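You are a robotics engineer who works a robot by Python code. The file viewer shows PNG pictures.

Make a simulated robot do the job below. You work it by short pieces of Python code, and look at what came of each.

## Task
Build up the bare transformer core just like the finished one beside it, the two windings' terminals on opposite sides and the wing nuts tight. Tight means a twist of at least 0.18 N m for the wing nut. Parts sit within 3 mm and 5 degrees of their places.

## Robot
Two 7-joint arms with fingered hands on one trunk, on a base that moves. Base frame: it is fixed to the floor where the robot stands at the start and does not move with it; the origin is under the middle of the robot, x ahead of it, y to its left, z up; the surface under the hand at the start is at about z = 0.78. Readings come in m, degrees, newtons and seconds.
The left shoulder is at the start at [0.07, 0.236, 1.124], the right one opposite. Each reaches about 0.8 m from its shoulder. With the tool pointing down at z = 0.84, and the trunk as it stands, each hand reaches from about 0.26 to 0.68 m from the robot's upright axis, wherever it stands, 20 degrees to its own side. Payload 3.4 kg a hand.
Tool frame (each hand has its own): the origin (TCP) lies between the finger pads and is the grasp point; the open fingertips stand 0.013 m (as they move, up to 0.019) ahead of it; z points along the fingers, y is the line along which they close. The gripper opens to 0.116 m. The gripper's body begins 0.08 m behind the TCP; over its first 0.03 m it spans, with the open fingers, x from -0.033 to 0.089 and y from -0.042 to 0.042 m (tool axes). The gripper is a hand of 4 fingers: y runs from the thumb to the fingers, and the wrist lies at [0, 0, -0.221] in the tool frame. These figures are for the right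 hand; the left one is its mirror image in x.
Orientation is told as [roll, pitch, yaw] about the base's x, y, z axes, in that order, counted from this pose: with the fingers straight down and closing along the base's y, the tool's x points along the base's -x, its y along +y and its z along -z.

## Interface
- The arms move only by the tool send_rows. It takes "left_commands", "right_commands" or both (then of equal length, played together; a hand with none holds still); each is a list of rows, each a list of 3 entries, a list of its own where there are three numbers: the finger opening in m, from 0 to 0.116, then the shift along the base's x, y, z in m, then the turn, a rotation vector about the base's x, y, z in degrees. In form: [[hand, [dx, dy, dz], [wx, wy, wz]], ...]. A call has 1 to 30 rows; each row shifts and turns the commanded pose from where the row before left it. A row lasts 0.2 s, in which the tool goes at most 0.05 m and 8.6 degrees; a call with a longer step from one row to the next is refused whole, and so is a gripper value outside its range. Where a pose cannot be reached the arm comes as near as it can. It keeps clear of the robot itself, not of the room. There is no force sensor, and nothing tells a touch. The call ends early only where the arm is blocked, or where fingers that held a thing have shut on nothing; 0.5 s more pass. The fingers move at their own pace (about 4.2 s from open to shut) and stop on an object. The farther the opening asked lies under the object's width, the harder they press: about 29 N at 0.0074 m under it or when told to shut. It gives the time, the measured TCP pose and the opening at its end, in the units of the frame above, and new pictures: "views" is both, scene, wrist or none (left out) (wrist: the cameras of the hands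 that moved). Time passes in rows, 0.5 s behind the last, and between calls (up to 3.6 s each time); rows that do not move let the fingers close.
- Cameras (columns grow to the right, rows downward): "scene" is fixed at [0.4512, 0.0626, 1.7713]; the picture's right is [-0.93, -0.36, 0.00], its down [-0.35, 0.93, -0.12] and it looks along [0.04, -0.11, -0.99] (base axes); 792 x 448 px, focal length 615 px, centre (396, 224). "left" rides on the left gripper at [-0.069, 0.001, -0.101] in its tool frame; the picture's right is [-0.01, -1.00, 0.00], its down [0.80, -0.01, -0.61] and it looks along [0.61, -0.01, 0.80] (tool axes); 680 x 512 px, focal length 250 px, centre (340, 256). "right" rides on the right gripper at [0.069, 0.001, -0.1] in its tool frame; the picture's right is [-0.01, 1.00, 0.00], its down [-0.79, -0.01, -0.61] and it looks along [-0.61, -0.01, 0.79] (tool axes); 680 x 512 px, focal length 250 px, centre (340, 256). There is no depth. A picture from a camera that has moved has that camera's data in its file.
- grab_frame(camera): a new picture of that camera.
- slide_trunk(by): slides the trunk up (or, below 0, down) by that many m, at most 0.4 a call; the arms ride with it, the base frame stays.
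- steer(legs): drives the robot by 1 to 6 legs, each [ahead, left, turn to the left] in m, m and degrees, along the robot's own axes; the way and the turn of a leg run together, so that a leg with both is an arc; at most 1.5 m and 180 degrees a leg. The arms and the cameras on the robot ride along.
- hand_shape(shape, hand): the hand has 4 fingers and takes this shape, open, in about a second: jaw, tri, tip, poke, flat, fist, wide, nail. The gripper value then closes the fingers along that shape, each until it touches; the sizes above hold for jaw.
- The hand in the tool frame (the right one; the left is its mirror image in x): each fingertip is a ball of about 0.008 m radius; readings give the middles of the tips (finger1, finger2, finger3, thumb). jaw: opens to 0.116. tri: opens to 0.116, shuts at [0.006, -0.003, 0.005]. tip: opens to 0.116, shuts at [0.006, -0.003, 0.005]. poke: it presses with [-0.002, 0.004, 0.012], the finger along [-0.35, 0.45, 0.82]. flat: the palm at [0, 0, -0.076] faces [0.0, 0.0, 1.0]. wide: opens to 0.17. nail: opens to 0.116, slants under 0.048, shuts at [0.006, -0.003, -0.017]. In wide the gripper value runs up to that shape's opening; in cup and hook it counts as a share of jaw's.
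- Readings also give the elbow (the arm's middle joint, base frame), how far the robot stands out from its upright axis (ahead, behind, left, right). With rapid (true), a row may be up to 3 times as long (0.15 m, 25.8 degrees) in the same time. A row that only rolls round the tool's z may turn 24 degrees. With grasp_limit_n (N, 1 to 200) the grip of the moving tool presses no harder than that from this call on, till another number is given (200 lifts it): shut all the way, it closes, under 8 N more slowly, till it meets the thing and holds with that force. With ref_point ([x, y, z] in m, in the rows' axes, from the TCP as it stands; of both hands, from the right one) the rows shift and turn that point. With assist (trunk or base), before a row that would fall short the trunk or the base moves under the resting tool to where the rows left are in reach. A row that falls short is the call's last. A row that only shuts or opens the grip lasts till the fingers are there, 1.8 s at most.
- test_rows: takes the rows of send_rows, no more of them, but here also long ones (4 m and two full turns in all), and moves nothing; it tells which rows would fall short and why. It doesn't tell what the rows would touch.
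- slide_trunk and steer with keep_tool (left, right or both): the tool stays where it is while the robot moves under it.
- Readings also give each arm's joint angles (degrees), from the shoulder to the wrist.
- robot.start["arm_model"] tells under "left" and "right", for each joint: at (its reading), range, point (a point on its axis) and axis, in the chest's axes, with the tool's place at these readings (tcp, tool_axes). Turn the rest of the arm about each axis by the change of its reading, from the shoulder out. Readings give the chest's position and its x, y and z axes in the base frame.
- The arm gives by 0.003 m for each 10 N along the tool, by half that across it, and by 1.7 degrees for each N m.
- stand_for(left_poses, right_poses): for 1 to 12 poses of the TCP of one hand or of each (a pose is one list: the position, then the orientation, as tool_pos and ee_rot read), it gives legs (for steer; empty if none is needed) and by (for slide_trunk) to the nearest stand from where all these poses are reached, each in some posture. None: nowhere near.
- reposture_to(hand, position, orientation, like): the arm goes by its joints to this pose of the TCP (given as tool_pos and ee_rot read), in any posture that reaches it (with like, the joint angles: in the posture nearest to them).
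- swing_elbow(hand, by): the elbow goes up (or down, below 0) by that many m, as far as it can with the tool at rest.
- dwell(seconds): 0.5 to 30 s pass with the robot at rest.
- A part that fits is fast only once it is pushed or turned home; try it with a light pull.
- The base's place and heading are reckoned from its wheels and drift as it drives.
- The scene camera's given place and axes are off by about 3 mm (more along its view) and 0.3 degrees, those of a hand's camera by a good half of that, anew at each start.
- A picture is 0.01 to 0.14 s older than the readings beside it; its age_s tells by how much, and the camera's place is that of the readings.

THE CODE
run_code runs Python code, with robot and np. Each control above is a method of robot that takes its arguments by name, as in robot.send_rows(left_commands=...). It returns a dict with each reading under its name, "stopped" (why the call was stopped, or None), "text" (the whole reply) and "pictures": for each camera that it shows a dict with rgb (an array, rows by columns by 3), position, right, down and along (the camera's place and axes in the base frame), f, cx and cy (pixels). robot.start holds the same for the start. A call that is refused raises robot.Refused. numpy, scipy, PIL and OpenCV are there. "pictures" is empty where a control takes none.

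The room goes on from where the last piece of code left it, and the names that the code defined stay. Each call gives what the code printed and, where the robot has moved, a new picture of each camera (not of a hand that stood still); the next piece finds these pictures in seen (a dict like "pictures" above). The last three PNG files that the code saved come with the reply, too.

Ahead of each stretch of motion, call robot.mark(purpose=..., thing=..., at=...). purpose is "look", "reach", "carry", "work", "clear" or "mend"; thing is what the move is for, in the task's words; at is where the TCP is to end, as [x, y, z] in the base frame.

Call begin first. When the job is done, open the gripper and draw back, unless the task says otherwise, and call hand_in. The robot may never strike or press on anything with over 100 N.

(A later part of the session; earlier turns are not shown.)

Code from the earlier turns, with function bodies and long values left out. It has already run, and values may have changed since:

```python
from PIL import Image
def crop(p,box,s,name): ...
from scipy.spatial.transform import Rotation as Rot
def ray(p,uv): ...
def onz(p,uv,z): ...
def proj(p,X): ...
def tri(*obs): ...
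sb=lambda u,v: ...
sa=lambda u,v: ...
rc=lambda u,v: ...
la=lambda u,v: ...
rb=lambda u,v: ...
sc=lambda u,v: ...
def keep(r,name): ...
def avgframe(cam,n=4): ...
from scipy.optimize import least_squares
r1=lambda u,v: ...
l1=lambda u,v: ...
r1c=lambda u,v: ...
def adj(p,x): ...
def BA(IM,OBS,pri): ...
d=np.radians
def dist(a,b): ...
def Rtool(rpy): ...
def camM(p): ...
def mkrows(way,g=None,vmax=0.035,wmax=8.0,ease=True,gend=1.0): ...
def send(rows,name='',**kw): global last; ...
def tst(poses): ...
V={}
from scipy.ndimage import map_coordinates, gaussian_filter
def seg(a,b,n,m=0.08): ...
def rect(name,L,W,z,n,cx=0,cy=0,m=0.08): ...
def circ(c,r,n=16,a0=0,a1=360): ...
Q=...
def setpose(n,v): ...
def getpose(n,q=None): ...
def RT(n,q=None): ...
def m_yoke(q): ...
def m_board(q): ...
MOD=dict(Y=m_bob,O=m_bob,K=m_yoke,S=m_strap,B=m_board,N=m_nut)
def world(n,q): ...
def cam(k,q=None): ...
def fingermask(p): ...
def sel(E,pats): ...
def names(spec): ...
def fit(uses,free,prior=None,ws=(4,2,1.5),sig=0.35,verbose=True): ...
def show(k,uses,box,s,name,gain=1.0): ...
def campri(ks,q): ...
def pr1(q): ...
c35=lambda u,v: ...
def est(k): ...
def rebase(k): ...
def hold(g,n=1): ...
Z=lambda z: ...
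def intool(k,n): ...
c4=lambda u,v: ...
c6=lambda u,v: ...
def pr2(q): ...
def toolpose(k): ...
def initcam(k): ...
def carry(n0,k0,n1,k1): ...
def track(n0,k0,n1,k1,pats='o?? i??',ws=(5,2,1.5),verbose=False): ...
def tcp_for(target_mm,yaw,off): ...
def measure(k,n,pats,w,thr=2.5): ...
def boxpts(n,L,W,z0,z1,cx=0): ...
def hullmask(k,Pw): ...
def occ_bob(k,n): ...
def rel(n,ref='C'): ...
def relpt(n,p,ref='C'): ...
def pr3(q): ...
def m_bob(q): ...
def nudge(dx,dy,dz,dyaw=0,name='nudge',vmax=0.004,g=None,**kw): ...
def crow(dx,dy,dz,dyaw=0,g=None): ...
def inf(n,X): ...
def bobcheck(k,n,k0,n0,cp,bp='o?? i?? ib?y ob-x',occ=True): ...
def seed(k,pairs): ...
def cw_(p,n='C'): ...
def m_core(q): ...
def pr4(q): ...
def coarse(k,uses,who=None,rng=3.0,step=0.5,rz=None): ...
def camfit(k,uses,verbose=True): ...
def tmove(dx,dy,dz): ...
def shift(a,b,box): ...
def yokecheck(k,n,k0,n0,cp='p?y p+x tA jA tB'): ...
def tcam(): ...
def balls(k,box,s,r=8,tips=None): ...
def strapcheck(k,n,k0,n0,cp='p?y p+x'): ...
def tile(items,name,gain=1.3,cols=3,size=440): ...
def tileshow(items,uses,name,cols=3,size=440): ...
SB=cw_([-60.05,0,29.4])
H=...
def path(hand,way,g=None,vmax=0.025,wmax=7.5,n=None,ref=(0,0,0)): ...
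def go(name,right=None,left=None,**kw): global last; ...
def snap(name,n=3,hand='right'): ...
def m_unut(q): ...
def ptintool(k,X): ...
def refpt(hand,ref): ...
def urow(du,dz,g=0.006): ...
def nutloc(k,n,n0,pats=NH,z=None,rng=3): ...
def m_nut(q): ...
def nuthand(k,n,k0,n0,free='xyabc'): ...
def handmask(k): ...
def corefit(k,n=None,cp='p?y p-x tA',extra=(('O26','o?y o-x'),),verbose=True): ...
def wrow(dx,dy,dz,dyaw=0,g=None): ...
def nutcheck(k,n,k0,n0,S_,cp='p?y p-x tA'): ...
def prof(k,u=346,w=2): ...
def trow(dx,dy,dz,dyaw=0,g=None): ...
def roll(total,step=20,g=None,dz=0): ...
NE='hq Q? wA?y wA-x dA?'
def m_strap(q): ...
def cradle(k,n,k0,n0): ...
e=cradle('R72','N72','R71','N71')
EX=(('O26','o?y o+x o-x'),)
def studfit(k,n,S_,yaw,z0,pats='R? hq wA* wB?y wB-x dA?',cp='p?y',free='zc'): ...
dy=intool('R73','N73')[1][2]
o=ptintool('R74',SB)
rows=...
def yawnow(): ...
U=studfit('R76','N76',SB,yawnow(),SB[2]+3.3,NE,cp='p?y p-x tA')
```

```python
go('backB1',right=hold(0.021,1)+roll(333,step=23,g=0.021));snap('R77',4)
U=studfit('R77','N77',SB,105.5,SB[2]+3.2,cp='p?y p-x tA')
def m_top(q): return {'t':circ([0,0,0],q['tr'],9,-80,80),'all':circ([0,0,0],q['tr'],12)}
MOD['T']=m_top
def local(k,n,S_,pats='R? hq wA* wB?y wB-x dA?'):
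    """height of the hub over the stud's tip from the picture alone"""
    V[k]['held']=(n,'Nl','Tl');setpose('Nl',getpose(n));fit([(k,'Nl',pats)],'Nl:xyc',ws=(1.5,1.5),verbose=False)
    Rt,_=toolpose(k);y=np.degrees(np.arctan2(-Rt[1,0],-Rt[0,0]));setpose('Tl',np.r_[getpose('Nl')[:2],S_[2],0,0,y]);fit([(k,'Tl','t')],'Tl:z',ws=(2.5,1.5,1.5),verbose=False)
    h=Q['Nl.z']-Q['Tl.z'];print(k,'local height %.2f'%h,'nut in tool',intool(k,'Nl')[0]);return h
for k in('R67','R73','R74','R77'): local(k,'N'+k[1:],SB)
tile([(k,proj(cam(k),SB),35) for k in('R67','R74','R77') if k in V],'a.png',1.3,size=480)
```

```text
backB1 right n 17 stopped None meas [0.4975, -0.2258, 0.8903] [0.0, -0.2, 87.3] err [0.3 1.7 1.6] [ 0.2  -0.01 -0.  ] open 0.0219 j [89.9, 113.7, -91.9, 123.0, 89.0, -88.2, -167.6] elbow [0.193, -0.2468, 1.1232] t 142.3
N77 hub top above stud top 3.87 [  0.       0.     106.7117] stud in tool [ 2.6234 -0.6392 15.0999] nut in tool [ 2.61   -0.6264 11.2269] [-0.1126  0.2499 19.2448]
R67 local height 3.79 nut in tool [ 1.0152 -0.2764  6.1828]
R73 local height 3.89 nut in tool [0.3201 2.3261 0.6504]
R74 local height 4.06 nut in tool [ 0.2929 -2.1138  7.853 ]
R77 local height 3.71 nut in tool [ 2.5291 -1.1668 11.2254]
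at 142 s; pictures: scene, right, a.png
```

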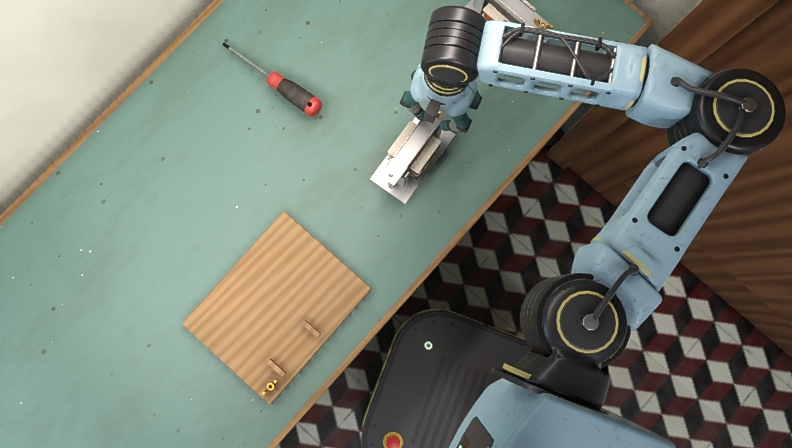

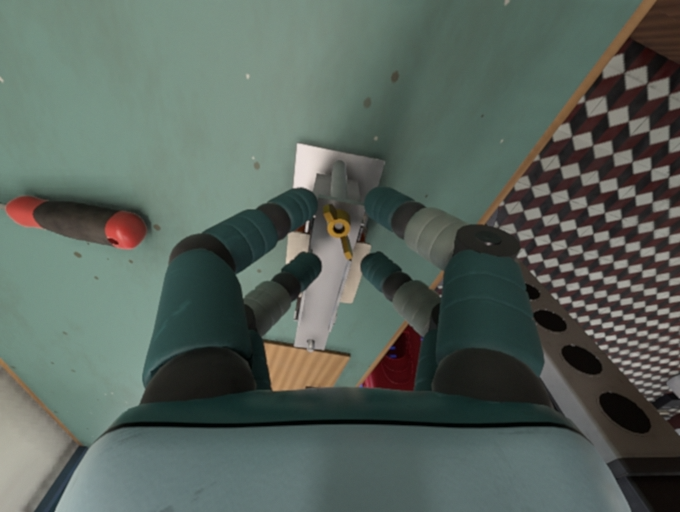

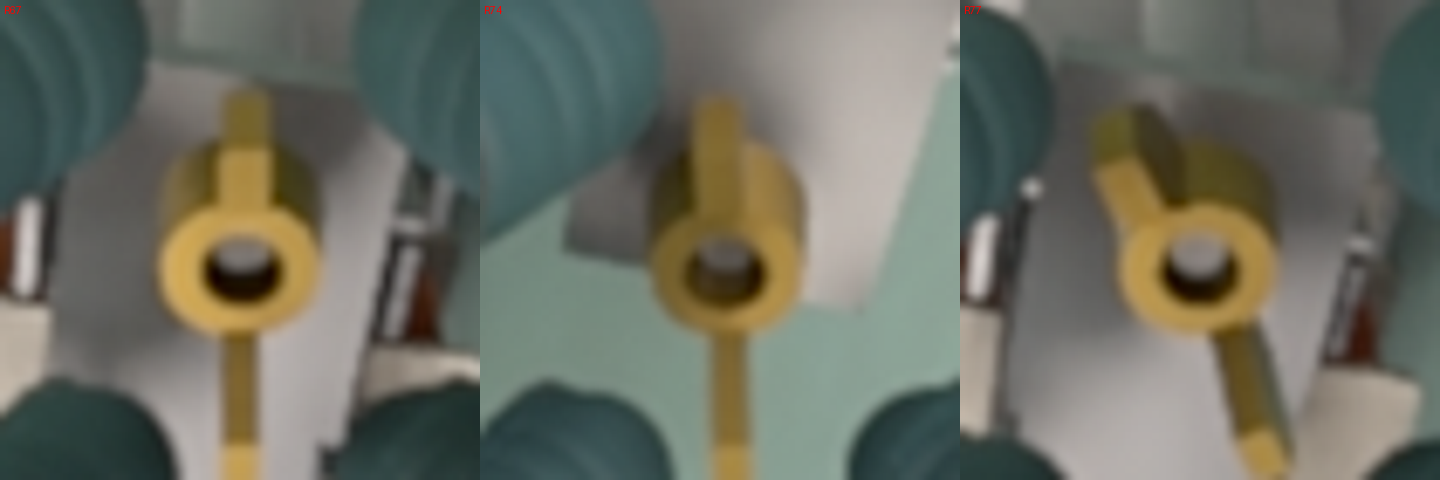

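```python
go('takeB3',right=[trow(1.0,-0.4,0.6),trow(1.0,-0.4,0.6)]+hold(0.0,1));snap('R78');print(last['right_fingertips']);studfit('R78','N78',SB,yawnow()+3,SB[2]+3.7,NE,cp='p?y p-x tA')
go('turnB3',right=[trow(0,0,0.7,-4)]+roll(-329,step=22));snap('R79');print(last['right_fingertips']);studfit('R79','N79',SB,yawnow(),SB[2]+3,NE,cp='p?y p-x tA')
for k in('R75','R76','R78','R79'): local(k,'N'+k[1:],SB,NE)
tile([(k,(342,230),40) for k in('R76','R78','R79') if k in V],'a.png',1.5,size=480)
```

```text
takeB3 right n 3 stopped None meas [0.499, -0.2291, 0.8895] [0.0, 0.0, 87.5] err [1.1 0.4 2. ] [ 0.  -0.   0.2] open 0.004 j [89.7, 113.5, -92.0, 122.5, 88.7, -87.9, -168.0] elbow [0.1905, -0.2502, 1.1225] t 144.9
[[0.0189, 0.0009, 0.0016], [-0.0192, 0.0096, 0.0036], [-0.0191, -0.0018, 0.0032], [0.019, -0.0085, 0.0035]]
N78 hub top above stud top 3.05 [ 0.      0.     84.0343] stud in tool [-0.1962  0.177  12.6626] nut in tool [-0.1975  0.1789  9.6078] [-0.0371  0.0211 -3.5815]
turnB3 right n 17 stopped None meas [0.4988, -0.2293, 0.8895] [-0.2, -0.1, 114.2] err [0.9 0.2 2.7] [ 0.17 -0.14 -0.1 ] open 0.005 j [92.1, 113.7, -94.0, 122.3, 88.3, -88.5, 164.9] elbow [0.1898, -0.2502, 1.1215] t 148.8
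[[0.0197, 0.0009, 0.0008], [-0.0192, 0.0114, 0.0048], [-0.0181, -0.0003, 0.0014], [0.0186, -0.0097, 0.0045]]
N79 hub top above stud top 2.45 [  0.       0.     116.1065] stud in tool [-0.1853 -0.4871 12.9006] nut in tool [-0.1915 -0.4972 10.4466] [0.2414 0.1379 1.8371]
R75 local height 3.89 nut in tool [0.8992 1.877  9.0737]
R76 local height 3.54 nut in tool [ 1.6345  0.9683 10.264 ]
R78 local height 3.27 nut in tool [-0.152  -0.119   9.6076]
R79 local height 2.46 nut in tool [-0.2283 -0.3864 10.4462]
at 149 s; pictures: scene, right, a.png
```

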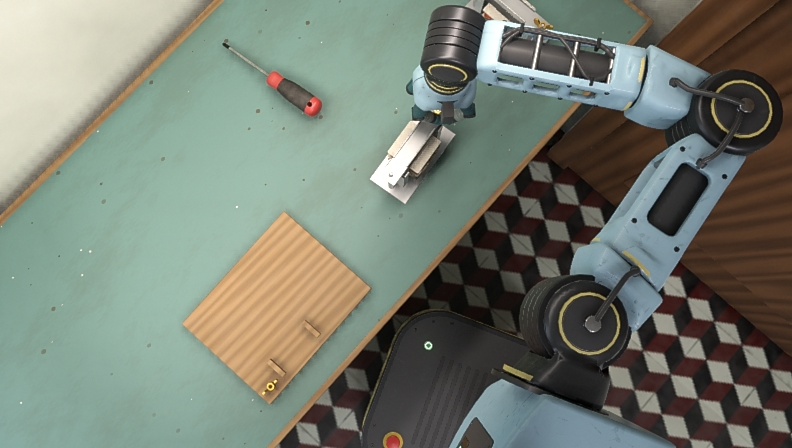

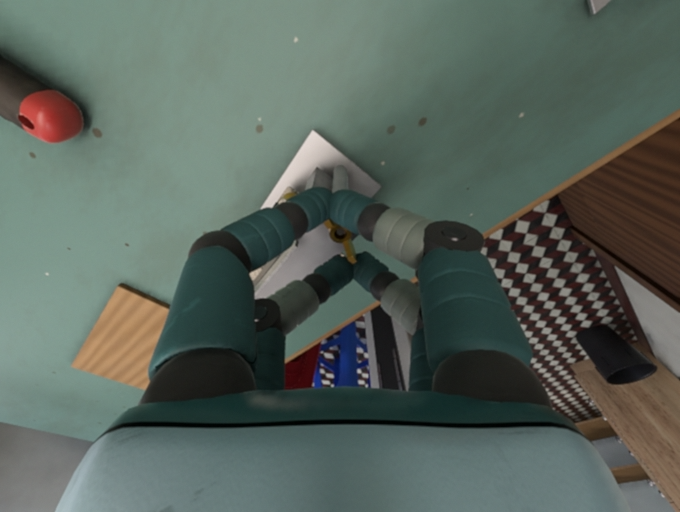

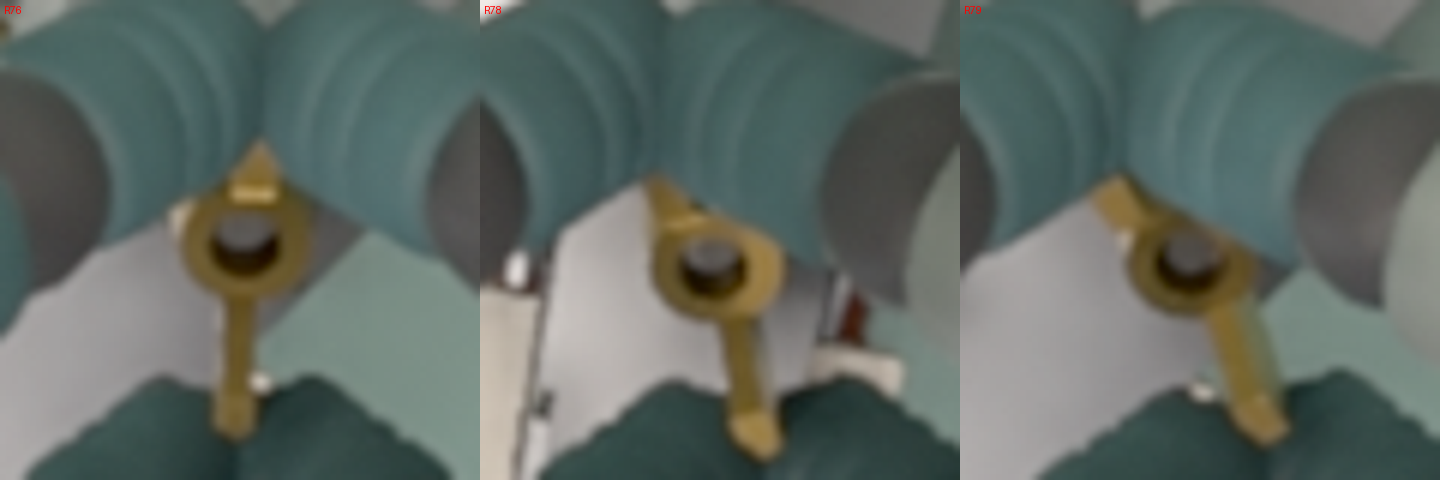

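```python
def nutyaw(k,S_,z,y0,pats='wA* dA? wB?y wB-x',rng=45):
    im=gaussian_filter(V[k]['rgb'].astype(float),(.7,.7,0));gold=((im[...,0]-im[...,2])/(im.sum(2)+30));c=cam(k);best=[]
    ys=np.arange(y0-rng,y0+rng+.1,.5)
    for y in ys:
        Rz=Rot.from_euler('z',y,degrees=True).as_matrix();sc_=0
        for w,off in((1,0),(1,.8),(1,-.8),(-1,2.6),(-1,-2.6)):
            pts=np.array([[s*r_,off,zz] for s in(1,-1) for r_,zz in((10.5,8),(12,8),(13.8,8))]+[[r_,off,zz] for r_,zz in((8,4),(9,6))])@Rz.T+[S_[0],S_[1],z];uv=proj(c,pts)-.5
            sc_+=w*map_coordinates(gold,[uv[:,1],uv[:,0]],order=1).clip(0,.25).sum()
        best.append(sc_)
    return ys[int(np.argmax(best))]
def look(k,S_,h0,y0=None,shut=False,rng=45):
    snap(k);n='N'+k[1:];y0=yawnow() if y0 is None else y0;cp='p?y p-x' if S_ is SB else 'p?y p+x';pats=NE if shut else 'R? hq wA* wB?y wB-x dA?'
    setpose(n,[S_[0],S_[1],S_[2]+h0,0,0,y0]);V[k]['occ']=handmask(k)|hullmask(k,boxpts(n,34,25,8,-9))|hullmask(k,boxpts('C',140,28,26,0));V[k]['held']=(n,)
    U=[(k,'C',cp)]+[(k,a,b) for a,b in EX];camfit(k,U,False)
    Q[n+'.c']=nutyaw(k,S_,S_[2]+h0,y0,rng=rng);fit([(k,n,pats)],n+':zc',ws=(2.5,1.5),verbose=False)
    h=local(k,n,S_,pats);o=ptintool(k,S_);lag=intool(k,'Nl')[1][2]
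    print('   h %.2f'%(Q[n+'.z']-S_[2]),'nut yaw %.1f'%Q['Nl.c'],'lag %.1f'%lag,'stud in tool',o,'camres',campri([k],Q)[:6].round(1),last['right_fingertips']);return o,lag,h
o,lag,h=look('R80',SB,2.5,yawnow()+20,True)
go('backB2',right=hold(0.021,1)+roll(180+lag,step=23,g=0.021));o,lag,h=look('R81',SB,2.5)
go('takeB4',right=[trow(.6*o[0],.6*o[1],o[2]-11.4,np.clip(lag-2,-8,8))]+hold(0.0,1),grasp_limit_n=20)
go('turnB4',right=roll(-(165-last['right_joint angles'][6]),step=22));o,lag,h=look('R82',SB,2.0,yawnow()+10,True)
tile([(k,(342,230),40) for k in('R80','R81','R82') if k in V],'a.png',1.5,size=480)
```

```text
R80 local height 2.49 nut in tool [-0.1722 -0.3559 10.3359]
   h 2.56 nut yaw 143.1 lag 28.9 stud in tool [-0.1812 -0.4833 12.8917] camres [ 0.8  0.3  0.4  0.5 -0.7 -0.3] [[0.0197, 0.0009, 0.0008], [-0.0192, 0.0114, 0.0048], [-0.0181, -0.0003, 0.0014], [0.0186, -0.0097, 0.0045]]
backB2 right n 12 stopped None meas [0.5005, -0.2294, 0.8903] [0.6, 0.1, -37.0] err [2.6 0.1 3.5] [ 0.54 -0.28 -0.16] open 0.0217 j [88.9, 113.6, -91.3, 121.9, 89.6, -87.3, -44.3] elbow [0.1927, -0.2497, 1.1249] t 152.4
Traceback (most recent call last):
  File "code76", line 17, in look
    h=local(k,n,S_,pats);o=ptintool(k,S_);lag=intool(k,'Nl')[1][2]
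  File "code74", line 9, in local
    Rt,_=toolpose(k);y=np.degrees(np.arctan2(-Rt[1,0],-Rt[0,0]));setpose('Tl',np.r_[getpose('Nl')[:2],S_[2],0,0,y]);fit([(k,'Tl','t')],'Tl:z',ws=(2.5,1.5,1.5),verbose=False)
                                                                                                                    ~~~^^^^^^^^^^^^^^^^^^^^^^^^^^^^^^^^^^^^^^^^^^^^^^^^^^^^^^
  File "code10", line 86, in fit
    x0=np.array([Q[a] for a in fr]);s=least_squares(f,x0,max_nfev=15);Q.update(zip(fr,map(float,s.x)))
                                      ~~~~~~~~~~~~~^^^^^^^^^^^^^^^^^^
  File "code10", line 84, in f
    r_=np.concatenate(rs)/sig;r_=np.sign(r_)*np.sqrt(2.25*np.log1p(r_**2/2.25))
       ~~~~~~~~~~~~~~^^^^
ValueError: need at least one array to concatenate
at 153 s; pictures: scene, right
```

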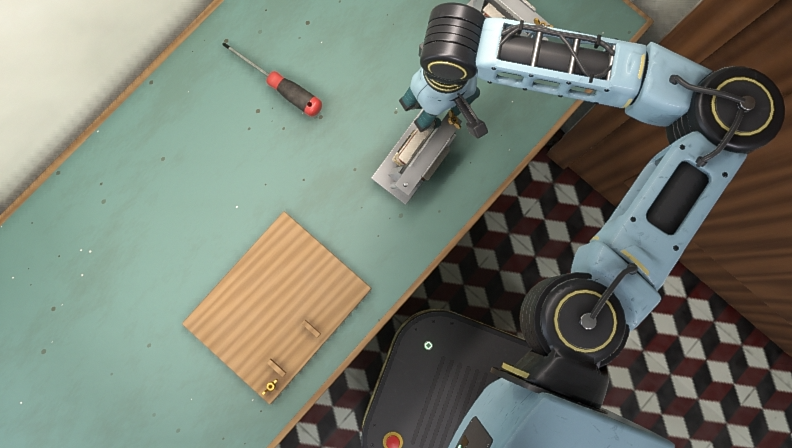

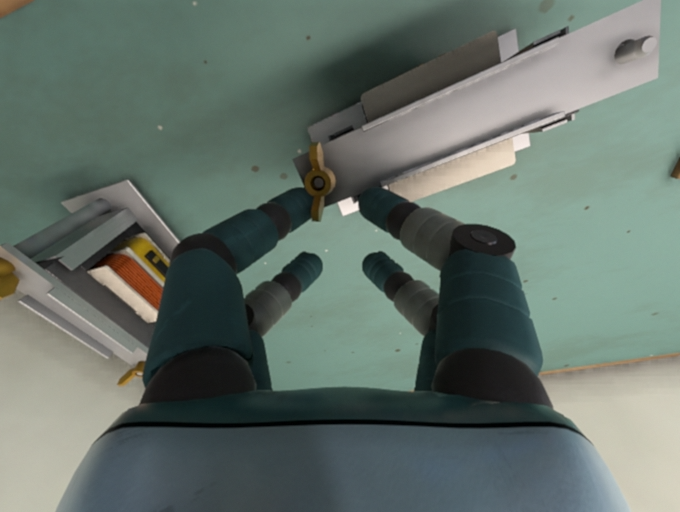

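```python
import inspect
print(EX, NE)
for n in ['C','O26','S43','K34','N80']:
    try: print(n,getpose(n),list(world(n,Q).keys()))
    except Exception as e: print(n,e)
print(list(V.keys())[-20:])
```

```text
(('O26', 'o?y o+x o-x'),) hq Q? wA?y wA-x dA?
C [ 513.0093 -170.21    847.2192    0.        0.       75.4922] ['c+x', 'c-x', 'c+y', 'c-y', 'p+x', 'p-x', 'p+y', 'p-y', 'lA+x', 'lA-x', 'lA+y', 'lA-y', 'wA+x', 'wA-x', 'wA+y', 'wA-y', 'tA', 'hA+', 'hA-', 'jA', 'lB+x', 'lB-x', 'lB+y', 'lB-y', 'wB+x', 'wB-x', 'wB+y', 'wB-y', 'tB', 'hB+', 'hB-', 'jB']
O26 [ 513.1426 -170.5145  846.4      -0.0658   -0.0969 -104.2978] ['o+x', 'o-x', 'o+y', 'o-y', 'i+x', 'i-x', 'i+y', 'i-y', 'ib+x', 'ib-x', 'ib+y', 'ib-y', 'ob+x', 'ob-x', 'ob+y', 'ob-y']
S43 [ 513.7482 -169.0135  868.4978   -0.17     -0.1239 -104.4894] ['e+', 'h+', 'l+', 's++', 's+-', 'e-', 'h-', 'l-', 's-+', 's--']
K34 [ 513.1554 -169.7983  864.0854    1.2366    0.444  -103.582 ] ['t+x', 't-x', 't+y', 't-y', 'b+x', 'b-x', 'b+y', 'b-y']
N80 [ 497.9661 -228.3453  879.1744    0.        0.      143.8562] ['h', 'R+', 'R-', 'B0', 'B1', 'B2', 'B3', 'B4', 'B5', 'B6', 'B7', 'wA+x', 'wA-x', 'wA+y', 'wA-y', 'kA', 'cA', 'vA+', 'fA+', 'dA+', 'vA-', 'fA-', 'dA-', 'wB+x', 'wB-x', 'wB+y', 'wB-y', 'kB', 'cB', 'vB+', 'fB+', 'dB+', 'vB-', 'fB-', 'dB-', 'Q+', 'Q-', 'hq']
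['R62', 'R63', 'R64', 'R65', 'R66', 'R67', 'R68', 'R69', 'R70', 'R71', 'R72', 'R73', 'R74', 'R75', 'R76', 'R77', 'R78', 'R79', 'R80', 'R81']
at 153 s; pictures: none, as the robot has not moved
```

```python
snap('R82',6)
p,_=avgframe('scene',8);V['S82']=p;setpose('S82',getpose('S0'))
p,_=avgframe('left',6);V['L82']=p;setpose('L82',getpose('L1'))
im=Image.fromarray((255*(V['R82']['rgb']/255.)**(1/1.3)).astype(np.uint8)).crop((120,0,560,400)).resize((1320,1200),Image.BICUBIC);im.save('a.png')
crop(V['S82'],(330,70,530,230),6,'b.png')
im=Image.fromarray((255*(V['R80']['rgb']/255.)**(1/1.3)).astype(np.uint8)).crop((120,0,560,400)).resize((1320,1200),Image.BICUBIC);im.save('c.png')
print(V['S82']['rd']['text'])
```

```text
taken
at 153 s; pictures: a.png, b.png, c.png
```

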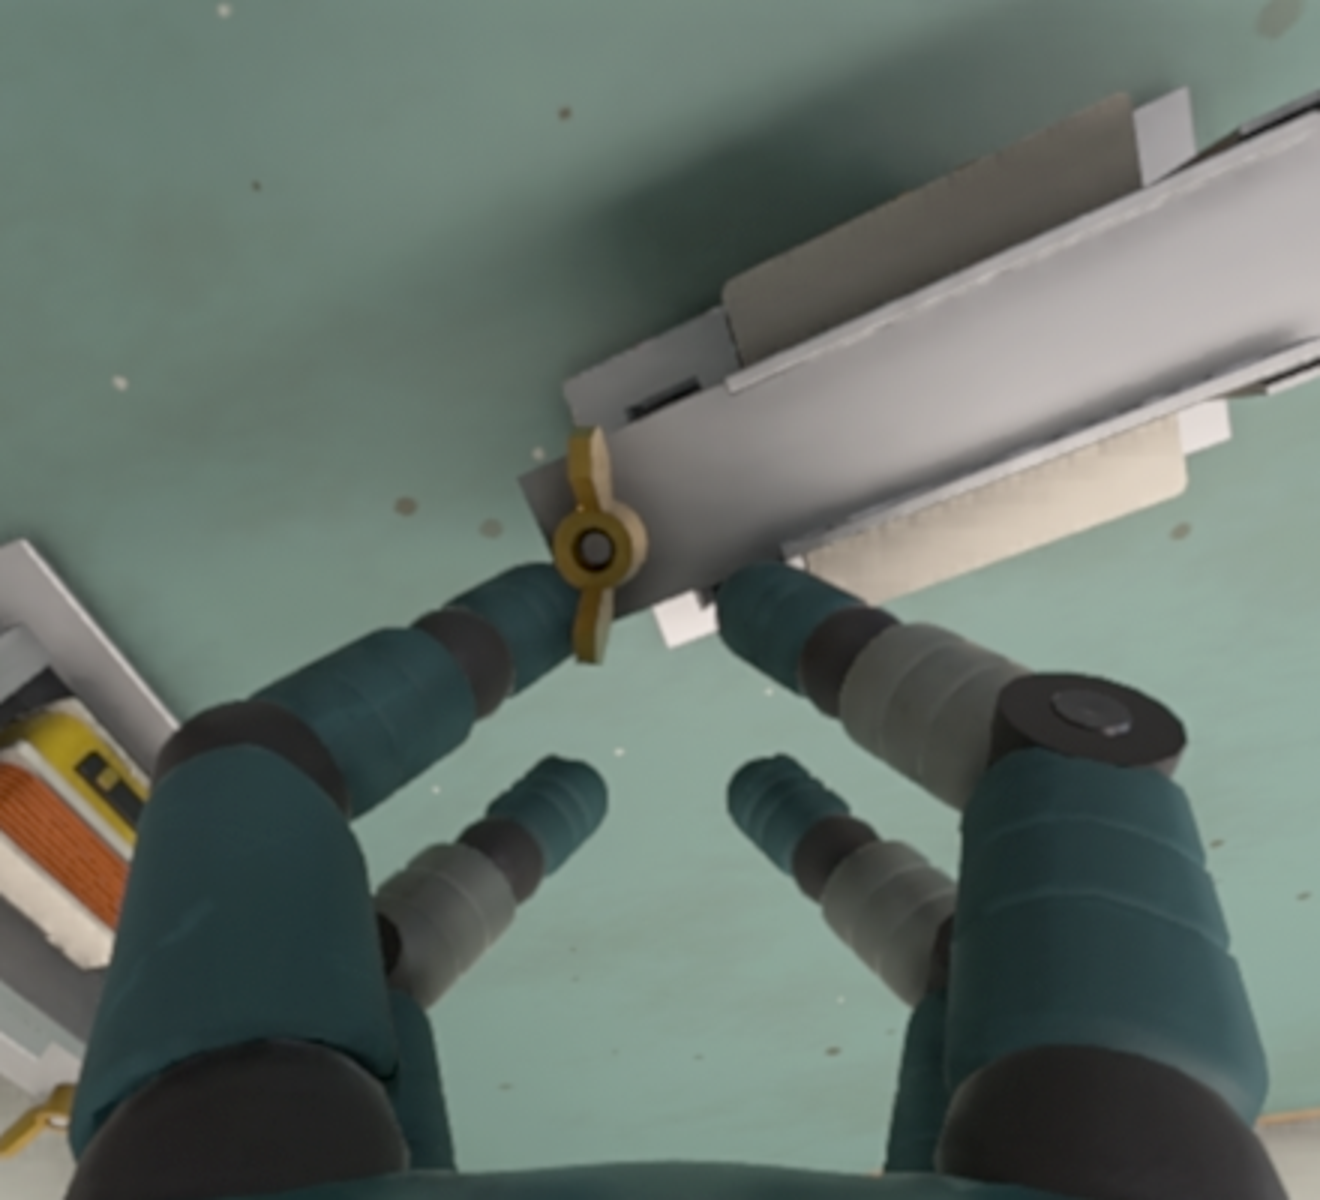

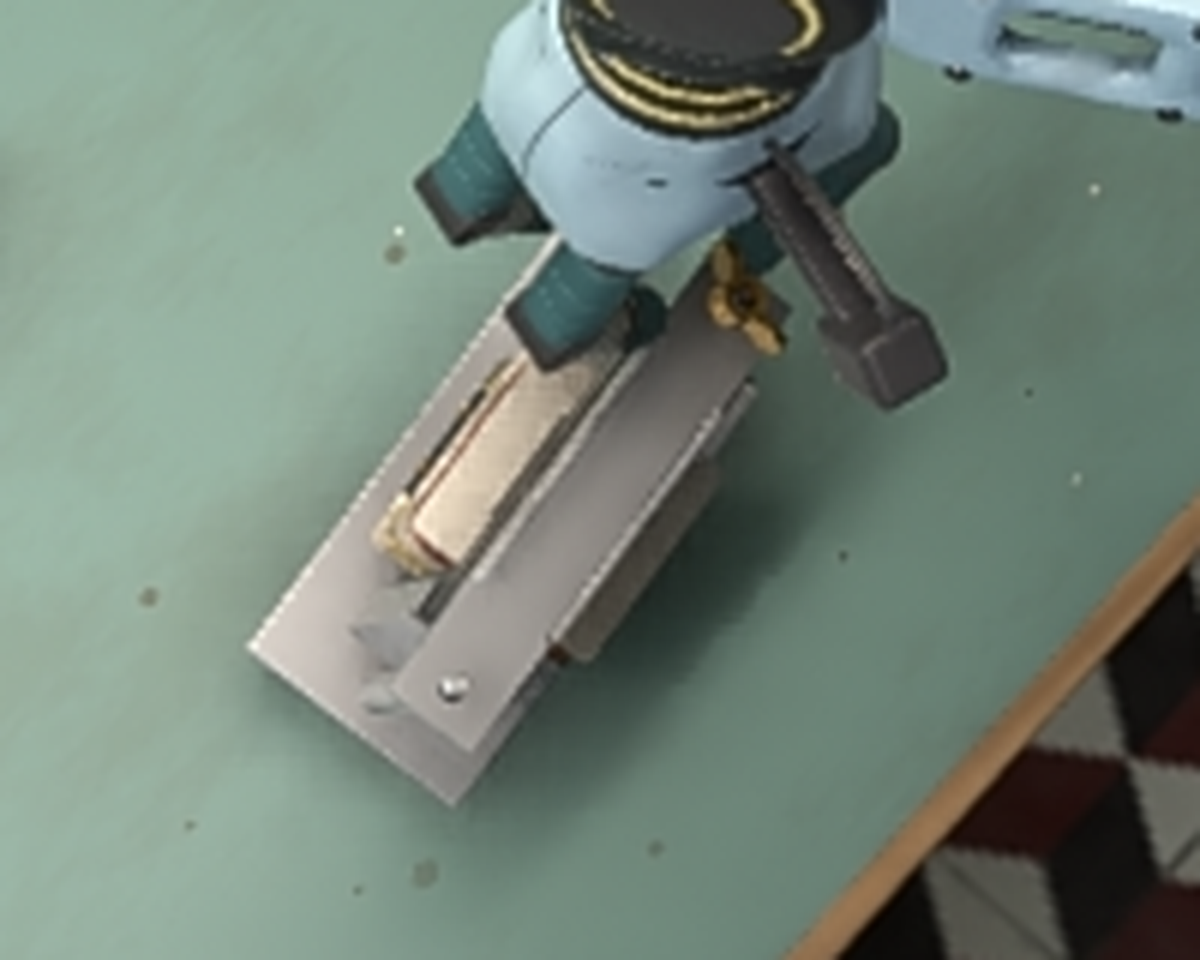

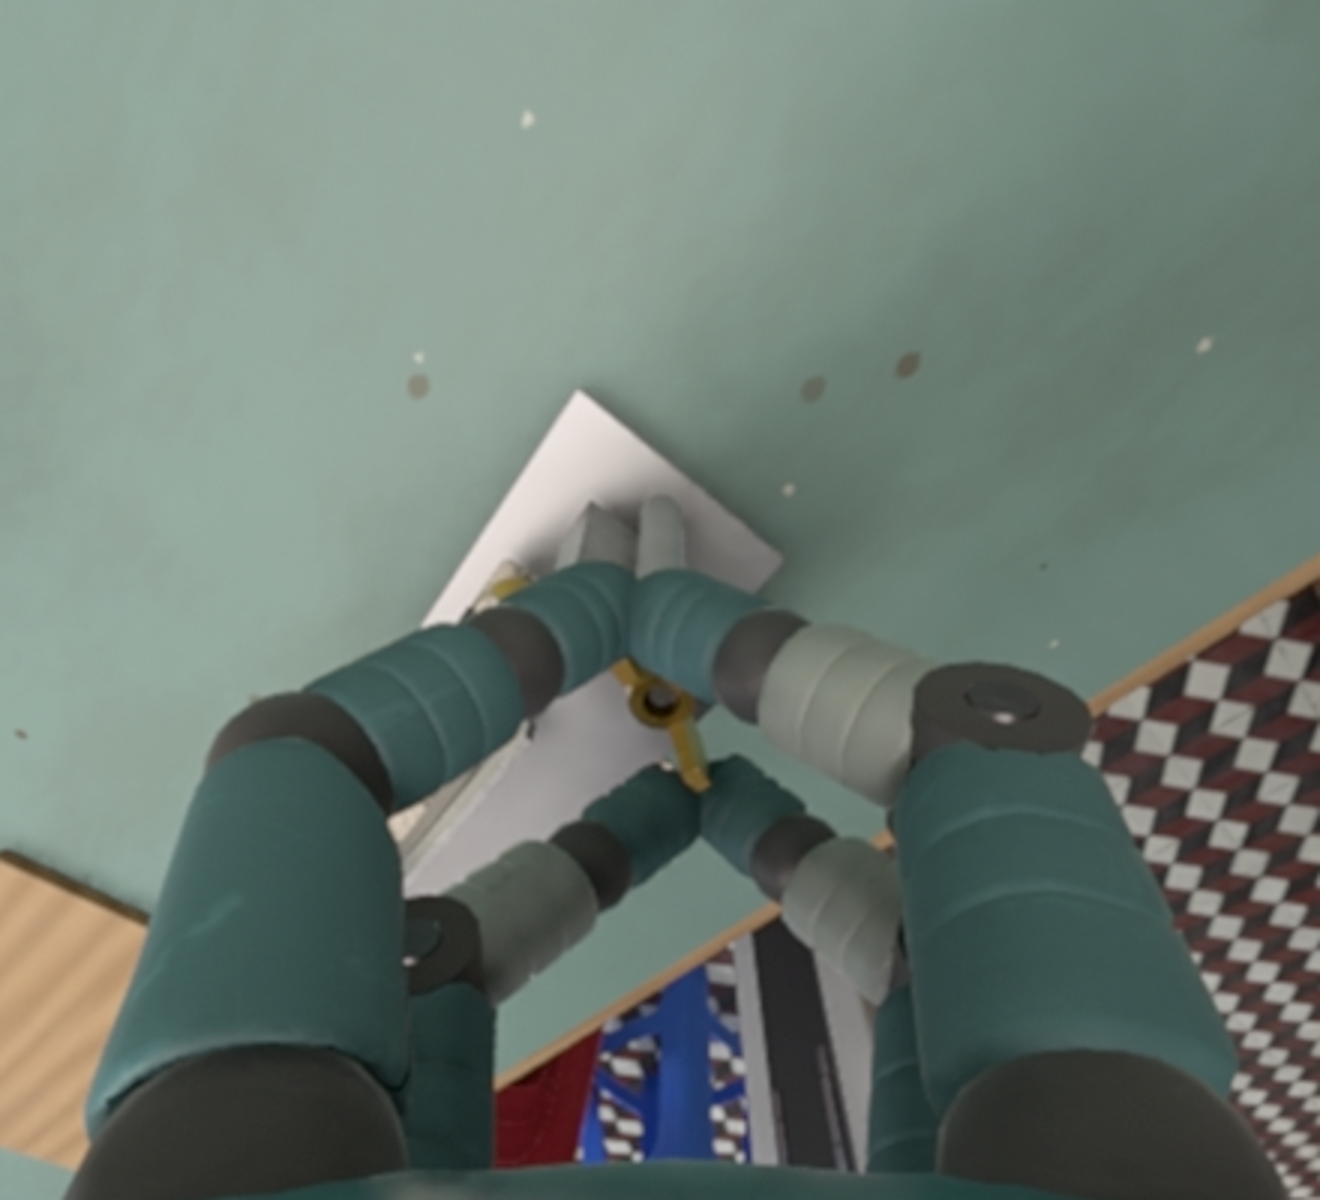

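```python
E=MOD['C'](Q)
for e in ['p+x','p-x','p+y','p-y','tA','tB']: print(e,E[e][0].min(0),E[e][0].max(0))
pl=E['p+x'][0][0,0];pw=E['p+y'][0][0,1];pz=E['p+x'][0][0,2];st=E['tA'][0].mean(0);print(pl,pw,pz,st)
sc=lambda u,v:np.array([330+u/6,70+v/6]);wr=lambda u,v:np.array([120+u/3,v/3])
sA=np.array([60,0,st[2]]);sB=np.array([-60,0,st[2]])
prs=[('S82',[pl,-pw,pz],sc(249,648)),('S82',[pl,pw,pz],sc(453,807)),('S82',sA,sc(455,687)),('S82',sB,sc(742,298)),
('R82',sB,wr(595,548)),('R82',[-pl,pw,pz],wr(563,387)),('R82',[-pl,-pw,pz],wr(668,648)),('R82',[pl,pw,pz],wr(1188,87)),('R82',[pl,-pw,pz],wr(1230,437))]
def f(x):
    setpose('Ct',x);return np.concatenate([proj(cam(k),cw_(P,'Ct'))-uv for k,P,uv in prs])
s=least_squares(f,getpose('C'));print(s.x,f(s.x).round(1))
for P in ([pl,pw,pz-3],[-pl,pw,pz-3],[pl,-pw,pz-3],[-pl,-pw,pz-3],sA,sB): print(P,cw_(P,'Ct'),cw_(P,'C'))
Rt,t=toolpose('R82');R,tc=RT('Ct')
for tip in np.array(last['right_fingertips'])*1000: print(tip,Rt@tip+t,R.T@(Rt@tip+t-tc))
print(H['right'])
c=cam('L82');uv=proj(c,cw_([0,0,-20],'Ct'));print(uv)
```

```text
p+x [ 71.4406 -33.4655 -65.0947] [ 71.4406  33.4655 -65.0947]
p-x [-71.4406 -33.4655 -65.0947] [-71.4406  33.4655 -65.0947]
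p+y [-67.1541  35.6016 -65.0947] [ 67.1541  35.6016 -65.0947]
p-y [-67.1541 -35.6016 -65.0947] [ 67.1541 -35.6016 -65.0947]
tA [58.0561 -1.9972 29.423 ] [62.0505  1.9972 29.423 ]
tB [-62.0505  -1.9972  29.423 ] [-58.0561   1.9972  29.423 ]
71.44055459274729 35.60162087728863 -65.09471722915139 [60.0533 -0.     29.423 ]
[ 492.9704 -164.3412  854.6307  -15.7594    0.0525   75.4626] [-0.4  0.3  0.1  0.4  0.8  0.  -0.1  0.6 -0.   0.4  0.  -0.9  0.3  0.3 -0.5 -0.   0.2  0.5]
[np.float64(71.44055459274729), np.float64(35.60162087728863), np.float64(-68.09471722915139)] [495.6214 -91.2964 779.3608] [496.4396 -92.1289 779.1245]
[np.float64(-71.44055459274729), np.float64(35.60162087728863), np.float64(-68.09471722915139)] [ 459.7566 -229.603   779.4917] [ 460.6462 -230.454   779.1245]
[np.float64(71.44055459274729), np.float64(-35.60162087728863), np.float64(-68.09471722915139)] [ 561.9587 -108.4803  798.6995] [ 565.3725 -109.9661  779.1245]
[np.float64(-71.44055459274729), np.float64(-35.60162087728863), np.float64(-68.09471722915139)] [ 526.0938 -246.7869  798.8304] [ 529.579  -248.2912  779.1245]
[60.     0.    29.423] [ 500.3022 -104.2312  882.8927] [ 528.04   -112.1232  876.6422]
[-60.      0.     29.423] [ 470.1808 -220.3892  883.0027] [ 497.9786 -228.2969  876.6422]
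[19.1 21.6  5.7] [ 496.8559 -201.1904  883.0426] [-34.7202 -20.2296  23.7797]
[-19.2  19.7   5.6] [ 526.4786 -225.542   883.0759] [-50.8564 -53.7139  14.3494]
[-19.1 -18.2   4.8] [ 503.8097 -255.9202  883.6641] [-85.9527 -40.0853  18.7732]
[ 17.6 -19.3   4.9] [ 473.6839 -234.9311  883.6117] [-73.1976  -6.9386  28.0852]
{'p': array([ 0.4979, -0.2295,  0.8868]), 'R': array([[-0.8003,  0.5996, -0.    ],
       [ 0.5996,  0.8003,  0.    ],
       [-0.    ,  0.    , -1.    ]]), 'g': 0.021}
[721.2261 256.8217]
at 153 s; pictures: none, as the robot has not moved
```

```python
u=np.array([np.cos(d(-14.5)),np.sin(d(-14.5))])
robot.mark(purpose='mend',thing='transformer core',at=[0.528,-0.237,0.884])
rows=[wrow(*(u*s),0) for s in (1.5,3,3,3,3,3)]
go('mend1',right=rows)
snap('R83',4);p,_=avgframe('scene',4);V['S83']=p;setpose('S83',getpose('S0'))
def wimg(k,name='a.png',box=(120,0,560,400),s=2.5):
    im=Image.fromarray((255*(V[k]['rgb']/255.)**(1/1.3)).astype(np.uint8)).crop(box);im.resize((int(im.width*s),int(im.height*s)),Image.BICUBIC).save(name)
wimg('R83');crop(V['S83'],(330,70,530,230),5,'b.png');print(last['right_fingertips'])
```

```text
mend1 right n 6 stopped None meas [0.5162, -0.2366, 0.8878] [0.1, 0.0, -36.8] err [ 2.3 -2.9  1. ] [ 0.08 -0.06  0.04] open 0.0185 j [88.3, 110.1, -91.2, 118.6, 89.1, -87.0, -44.3] elbow [0.2084, -0.2545, 1.1277] t 154.6
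[[0.019, 0.017, 0.0041], [-0.0192, 0.0197, 0.0056], [-0.0191, -0.0182, 0.0048], [0.0192, -0.0169, 0.0053]]
at 155 s; pictures: scene, right, a.png, b.png
```

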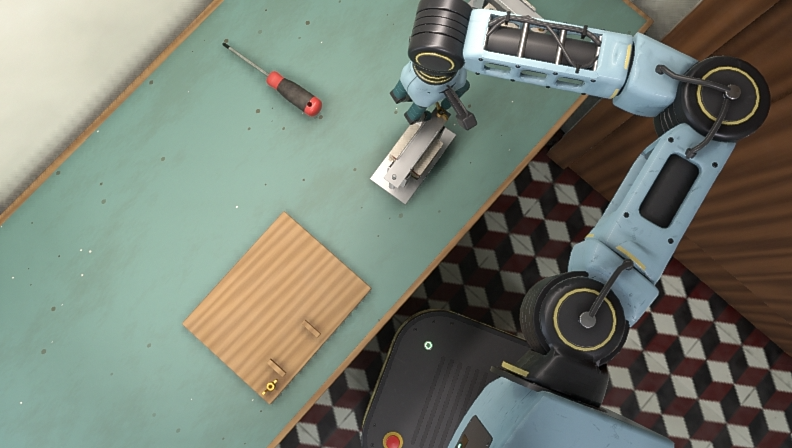

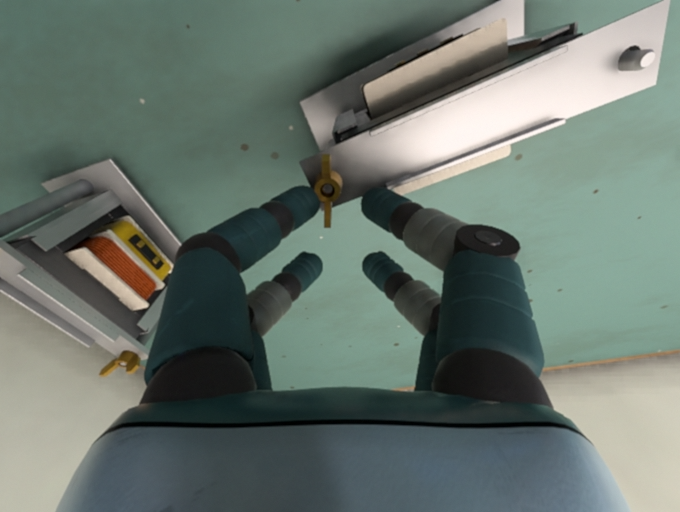

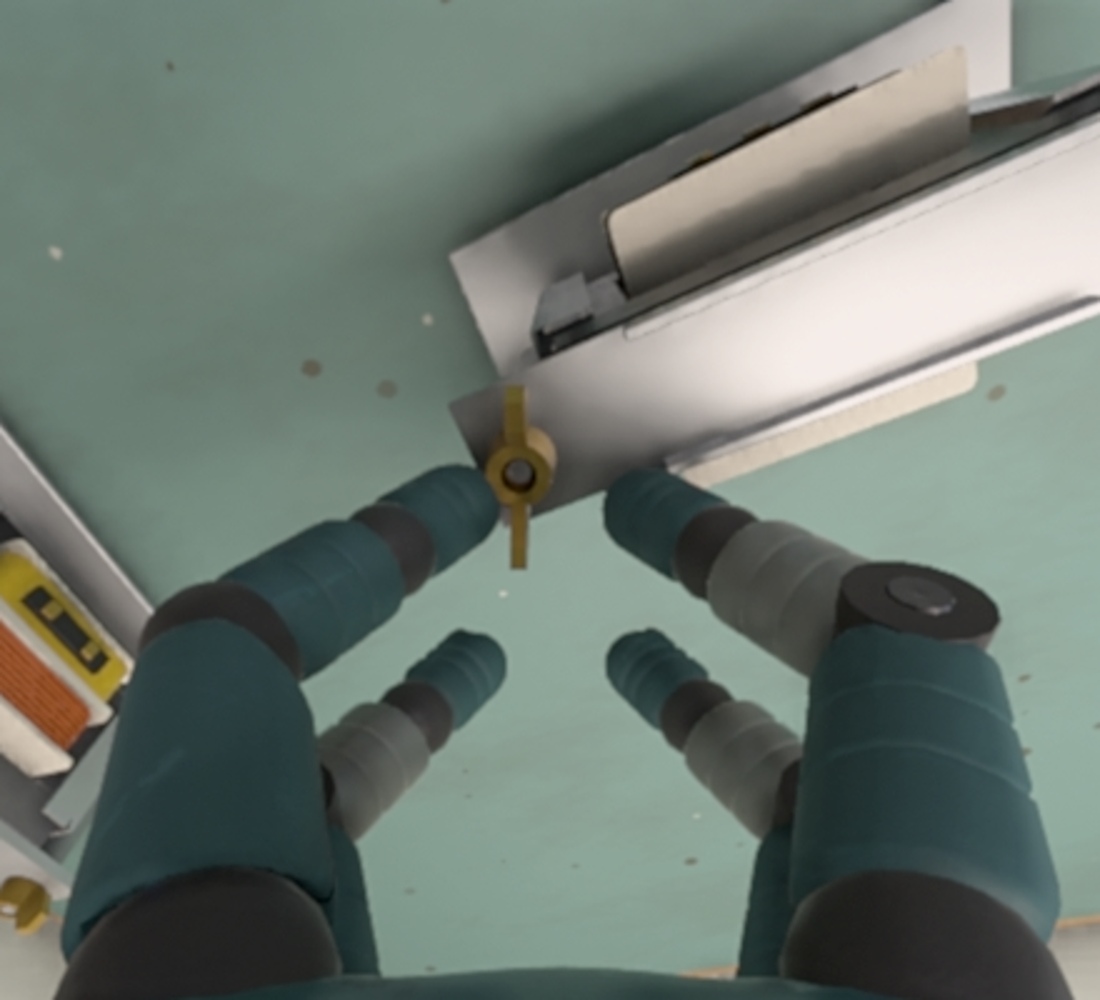

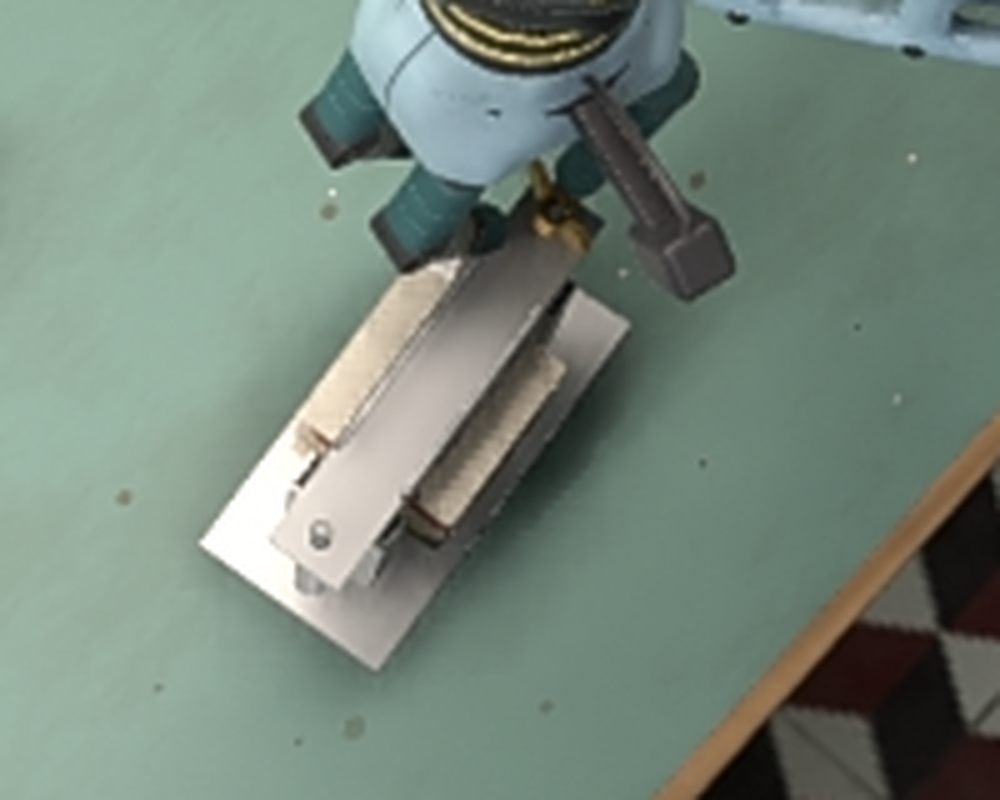

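```python
sc=lambda u,v:np.array([330+u/5,70+v/5]);wr=lambda u,v:np.array([120+u/2.5,v/2.5])
prs=[('S83',[pl,-pw,pz],sc(198,542)),('S83',[pl,pw,pz],sc(377,672)),('S83',[-pl,pw,pz],sc(632,324)),('S83',sA,sc(320,532)),('S83',sB,sc(557,211)),
('R83',sB,wr(519,473)),('R83',[-pl,pw,pz],wr(449,256)),('R83',sA,np.array([645.5,59]))]
s=least_squares(f,getpose('C'));print(s.x,f(s.x).round(1))
for P in ([pl,pw,pz-3],[-pl,pw,pz-3],[pl,-pw,pz-3],[-pl,-pw,pz-3],sA,sB): print(cw_(P,'Ct'),cw_(P,'C'))
Rt,t=toolpose('R83');R,tc=RT('Ct')
for tip in np.array(last['right_fingertips'])*1000: print(tip,Rt@tip+t,R.T@(Rt@tip+t-tc))
wimg('R83','a.png',(280,0,680,250),3.5)
```

```text
[ 508.4346 -169.1596  849.0298   -3.0759    0.1906   75.5172] [ 0.6  0.3  0.2 -0.2 -0.5  0.1  0.5 -0.4 -0.2 -0.1  0.2 -0.5 -0.2  0.3  0.1  0.2]
[495.3601 -92.2378 778.8855] [496.4396 -92.1289 779.1245]
[ 459.6272 -230.5778  779.3608] [ 460.6462 -230.454   779.1245]
[ 564.2045 -110.007   782.7062] [ 565.3725 -109.9661  779.1245]
[ 528.4717 -248.347   783.1815] [ 529.579  -248.2912  779.1245]
[ 521.9357 -110.5771  878.2107] [ 528.04   -112.1232  876.6422]
[ 491.9252 -226.7632  878.6098] [ 497.9786 -228.2969  876.6422]
[19.  17.   4.1] [ 510.4002 -211.9397  883.6827] [-41.0442 -14.436   33.7907]
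[-19.2  19.7   5.6] [ 542.6996 -232.5164  882.2238] [-52.8843 -50.7221  30.3403]
[-19.1 -18.2   4.8] [ 520.0485 -262.9053  882.9334] [-87.9745 -36.4432  31.7014]
[ 19.2 -16.9   5.3] [ 490.055  -239.0529  882.4018] [-72.3794  -1.4623  33.1007]
at 155 s; pictures: a.png
```

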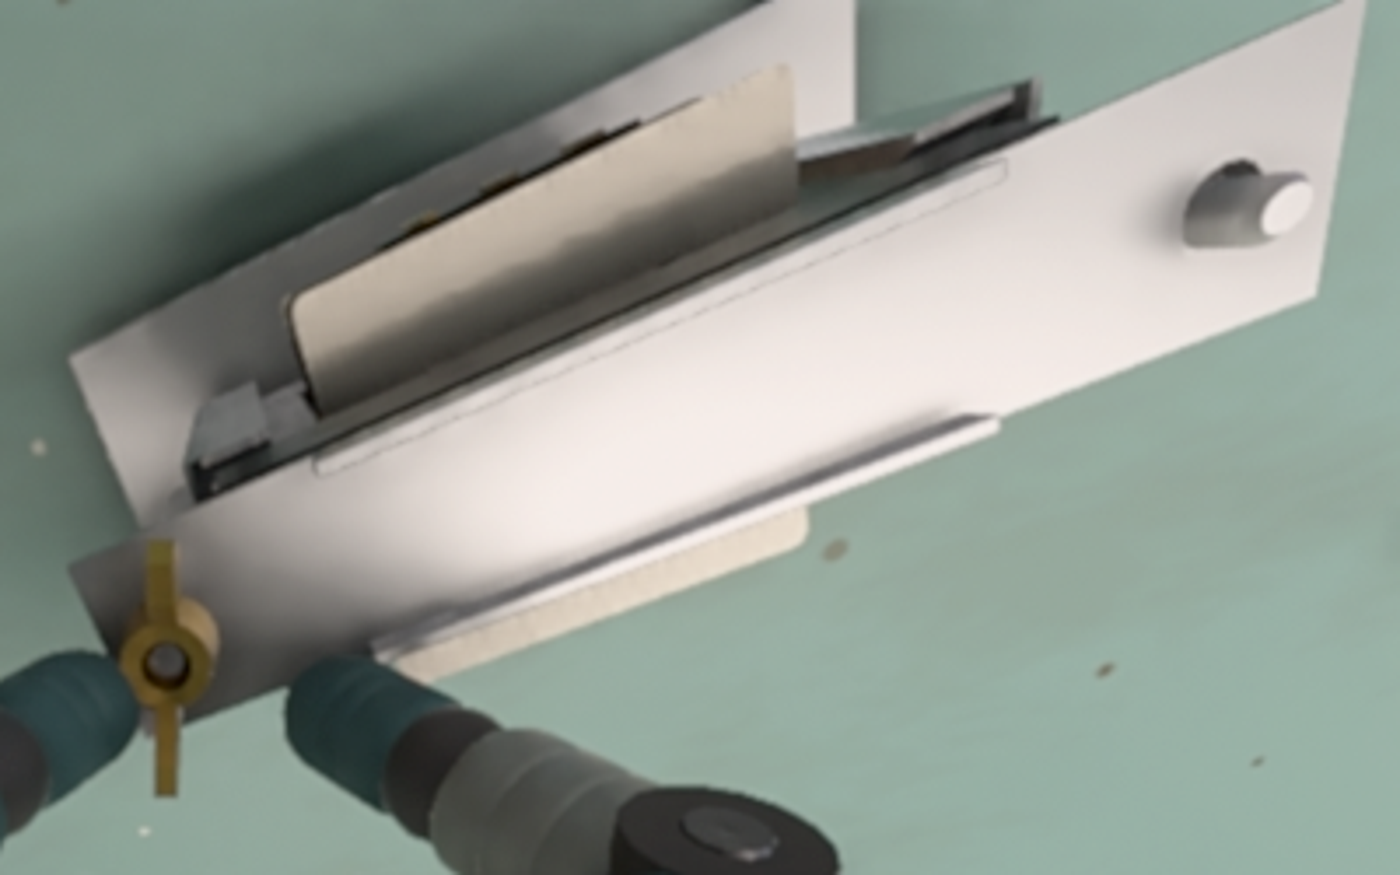

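```python
robot.mark(purpose='mend',thing='transformer core',at=[0.520,-0.235,0.898])
rows=[wrow(*(u*s),-0.2*s) for s in (1.5,2,2,1)]+hold(0.028)+[wrow(0,0,z,0,0.028) for z in (3,5,4)]
go('mend2',right=rows)
snap('R84',4);p,_=avgframe('scene',4);V['S84']=p;setpose('S84',getpose('S0'))
wimg('R84','a.png',(230,0,680,330),3);crop(V['S84'],(330,70,530,230),5,'b.png');print(last['right_fingertips'])
```

```text
mend2 right n 8 stopped None meas [0.5196, -0.2355, 0.8982] [0.1, 0.1, -36.8] err [-0.6 -0.2  0.7] [0.14 0.02 0.04] open 0.0278 j [89.9, 108.9, -90.1, 117.4, 90.1, -89.8, -44.3] elbow [0.2134, -0.255, 1.1214] t 156.9
[[0.0194, 0.0212, 0.0051], [-0.0193, 0.023, 0.0047], [-0.0181, -0.0226, 0.0046], [0.0193, -0.0224, 0.0047]]
at 157 s; pictures: scene, right, a.png, b.png
```

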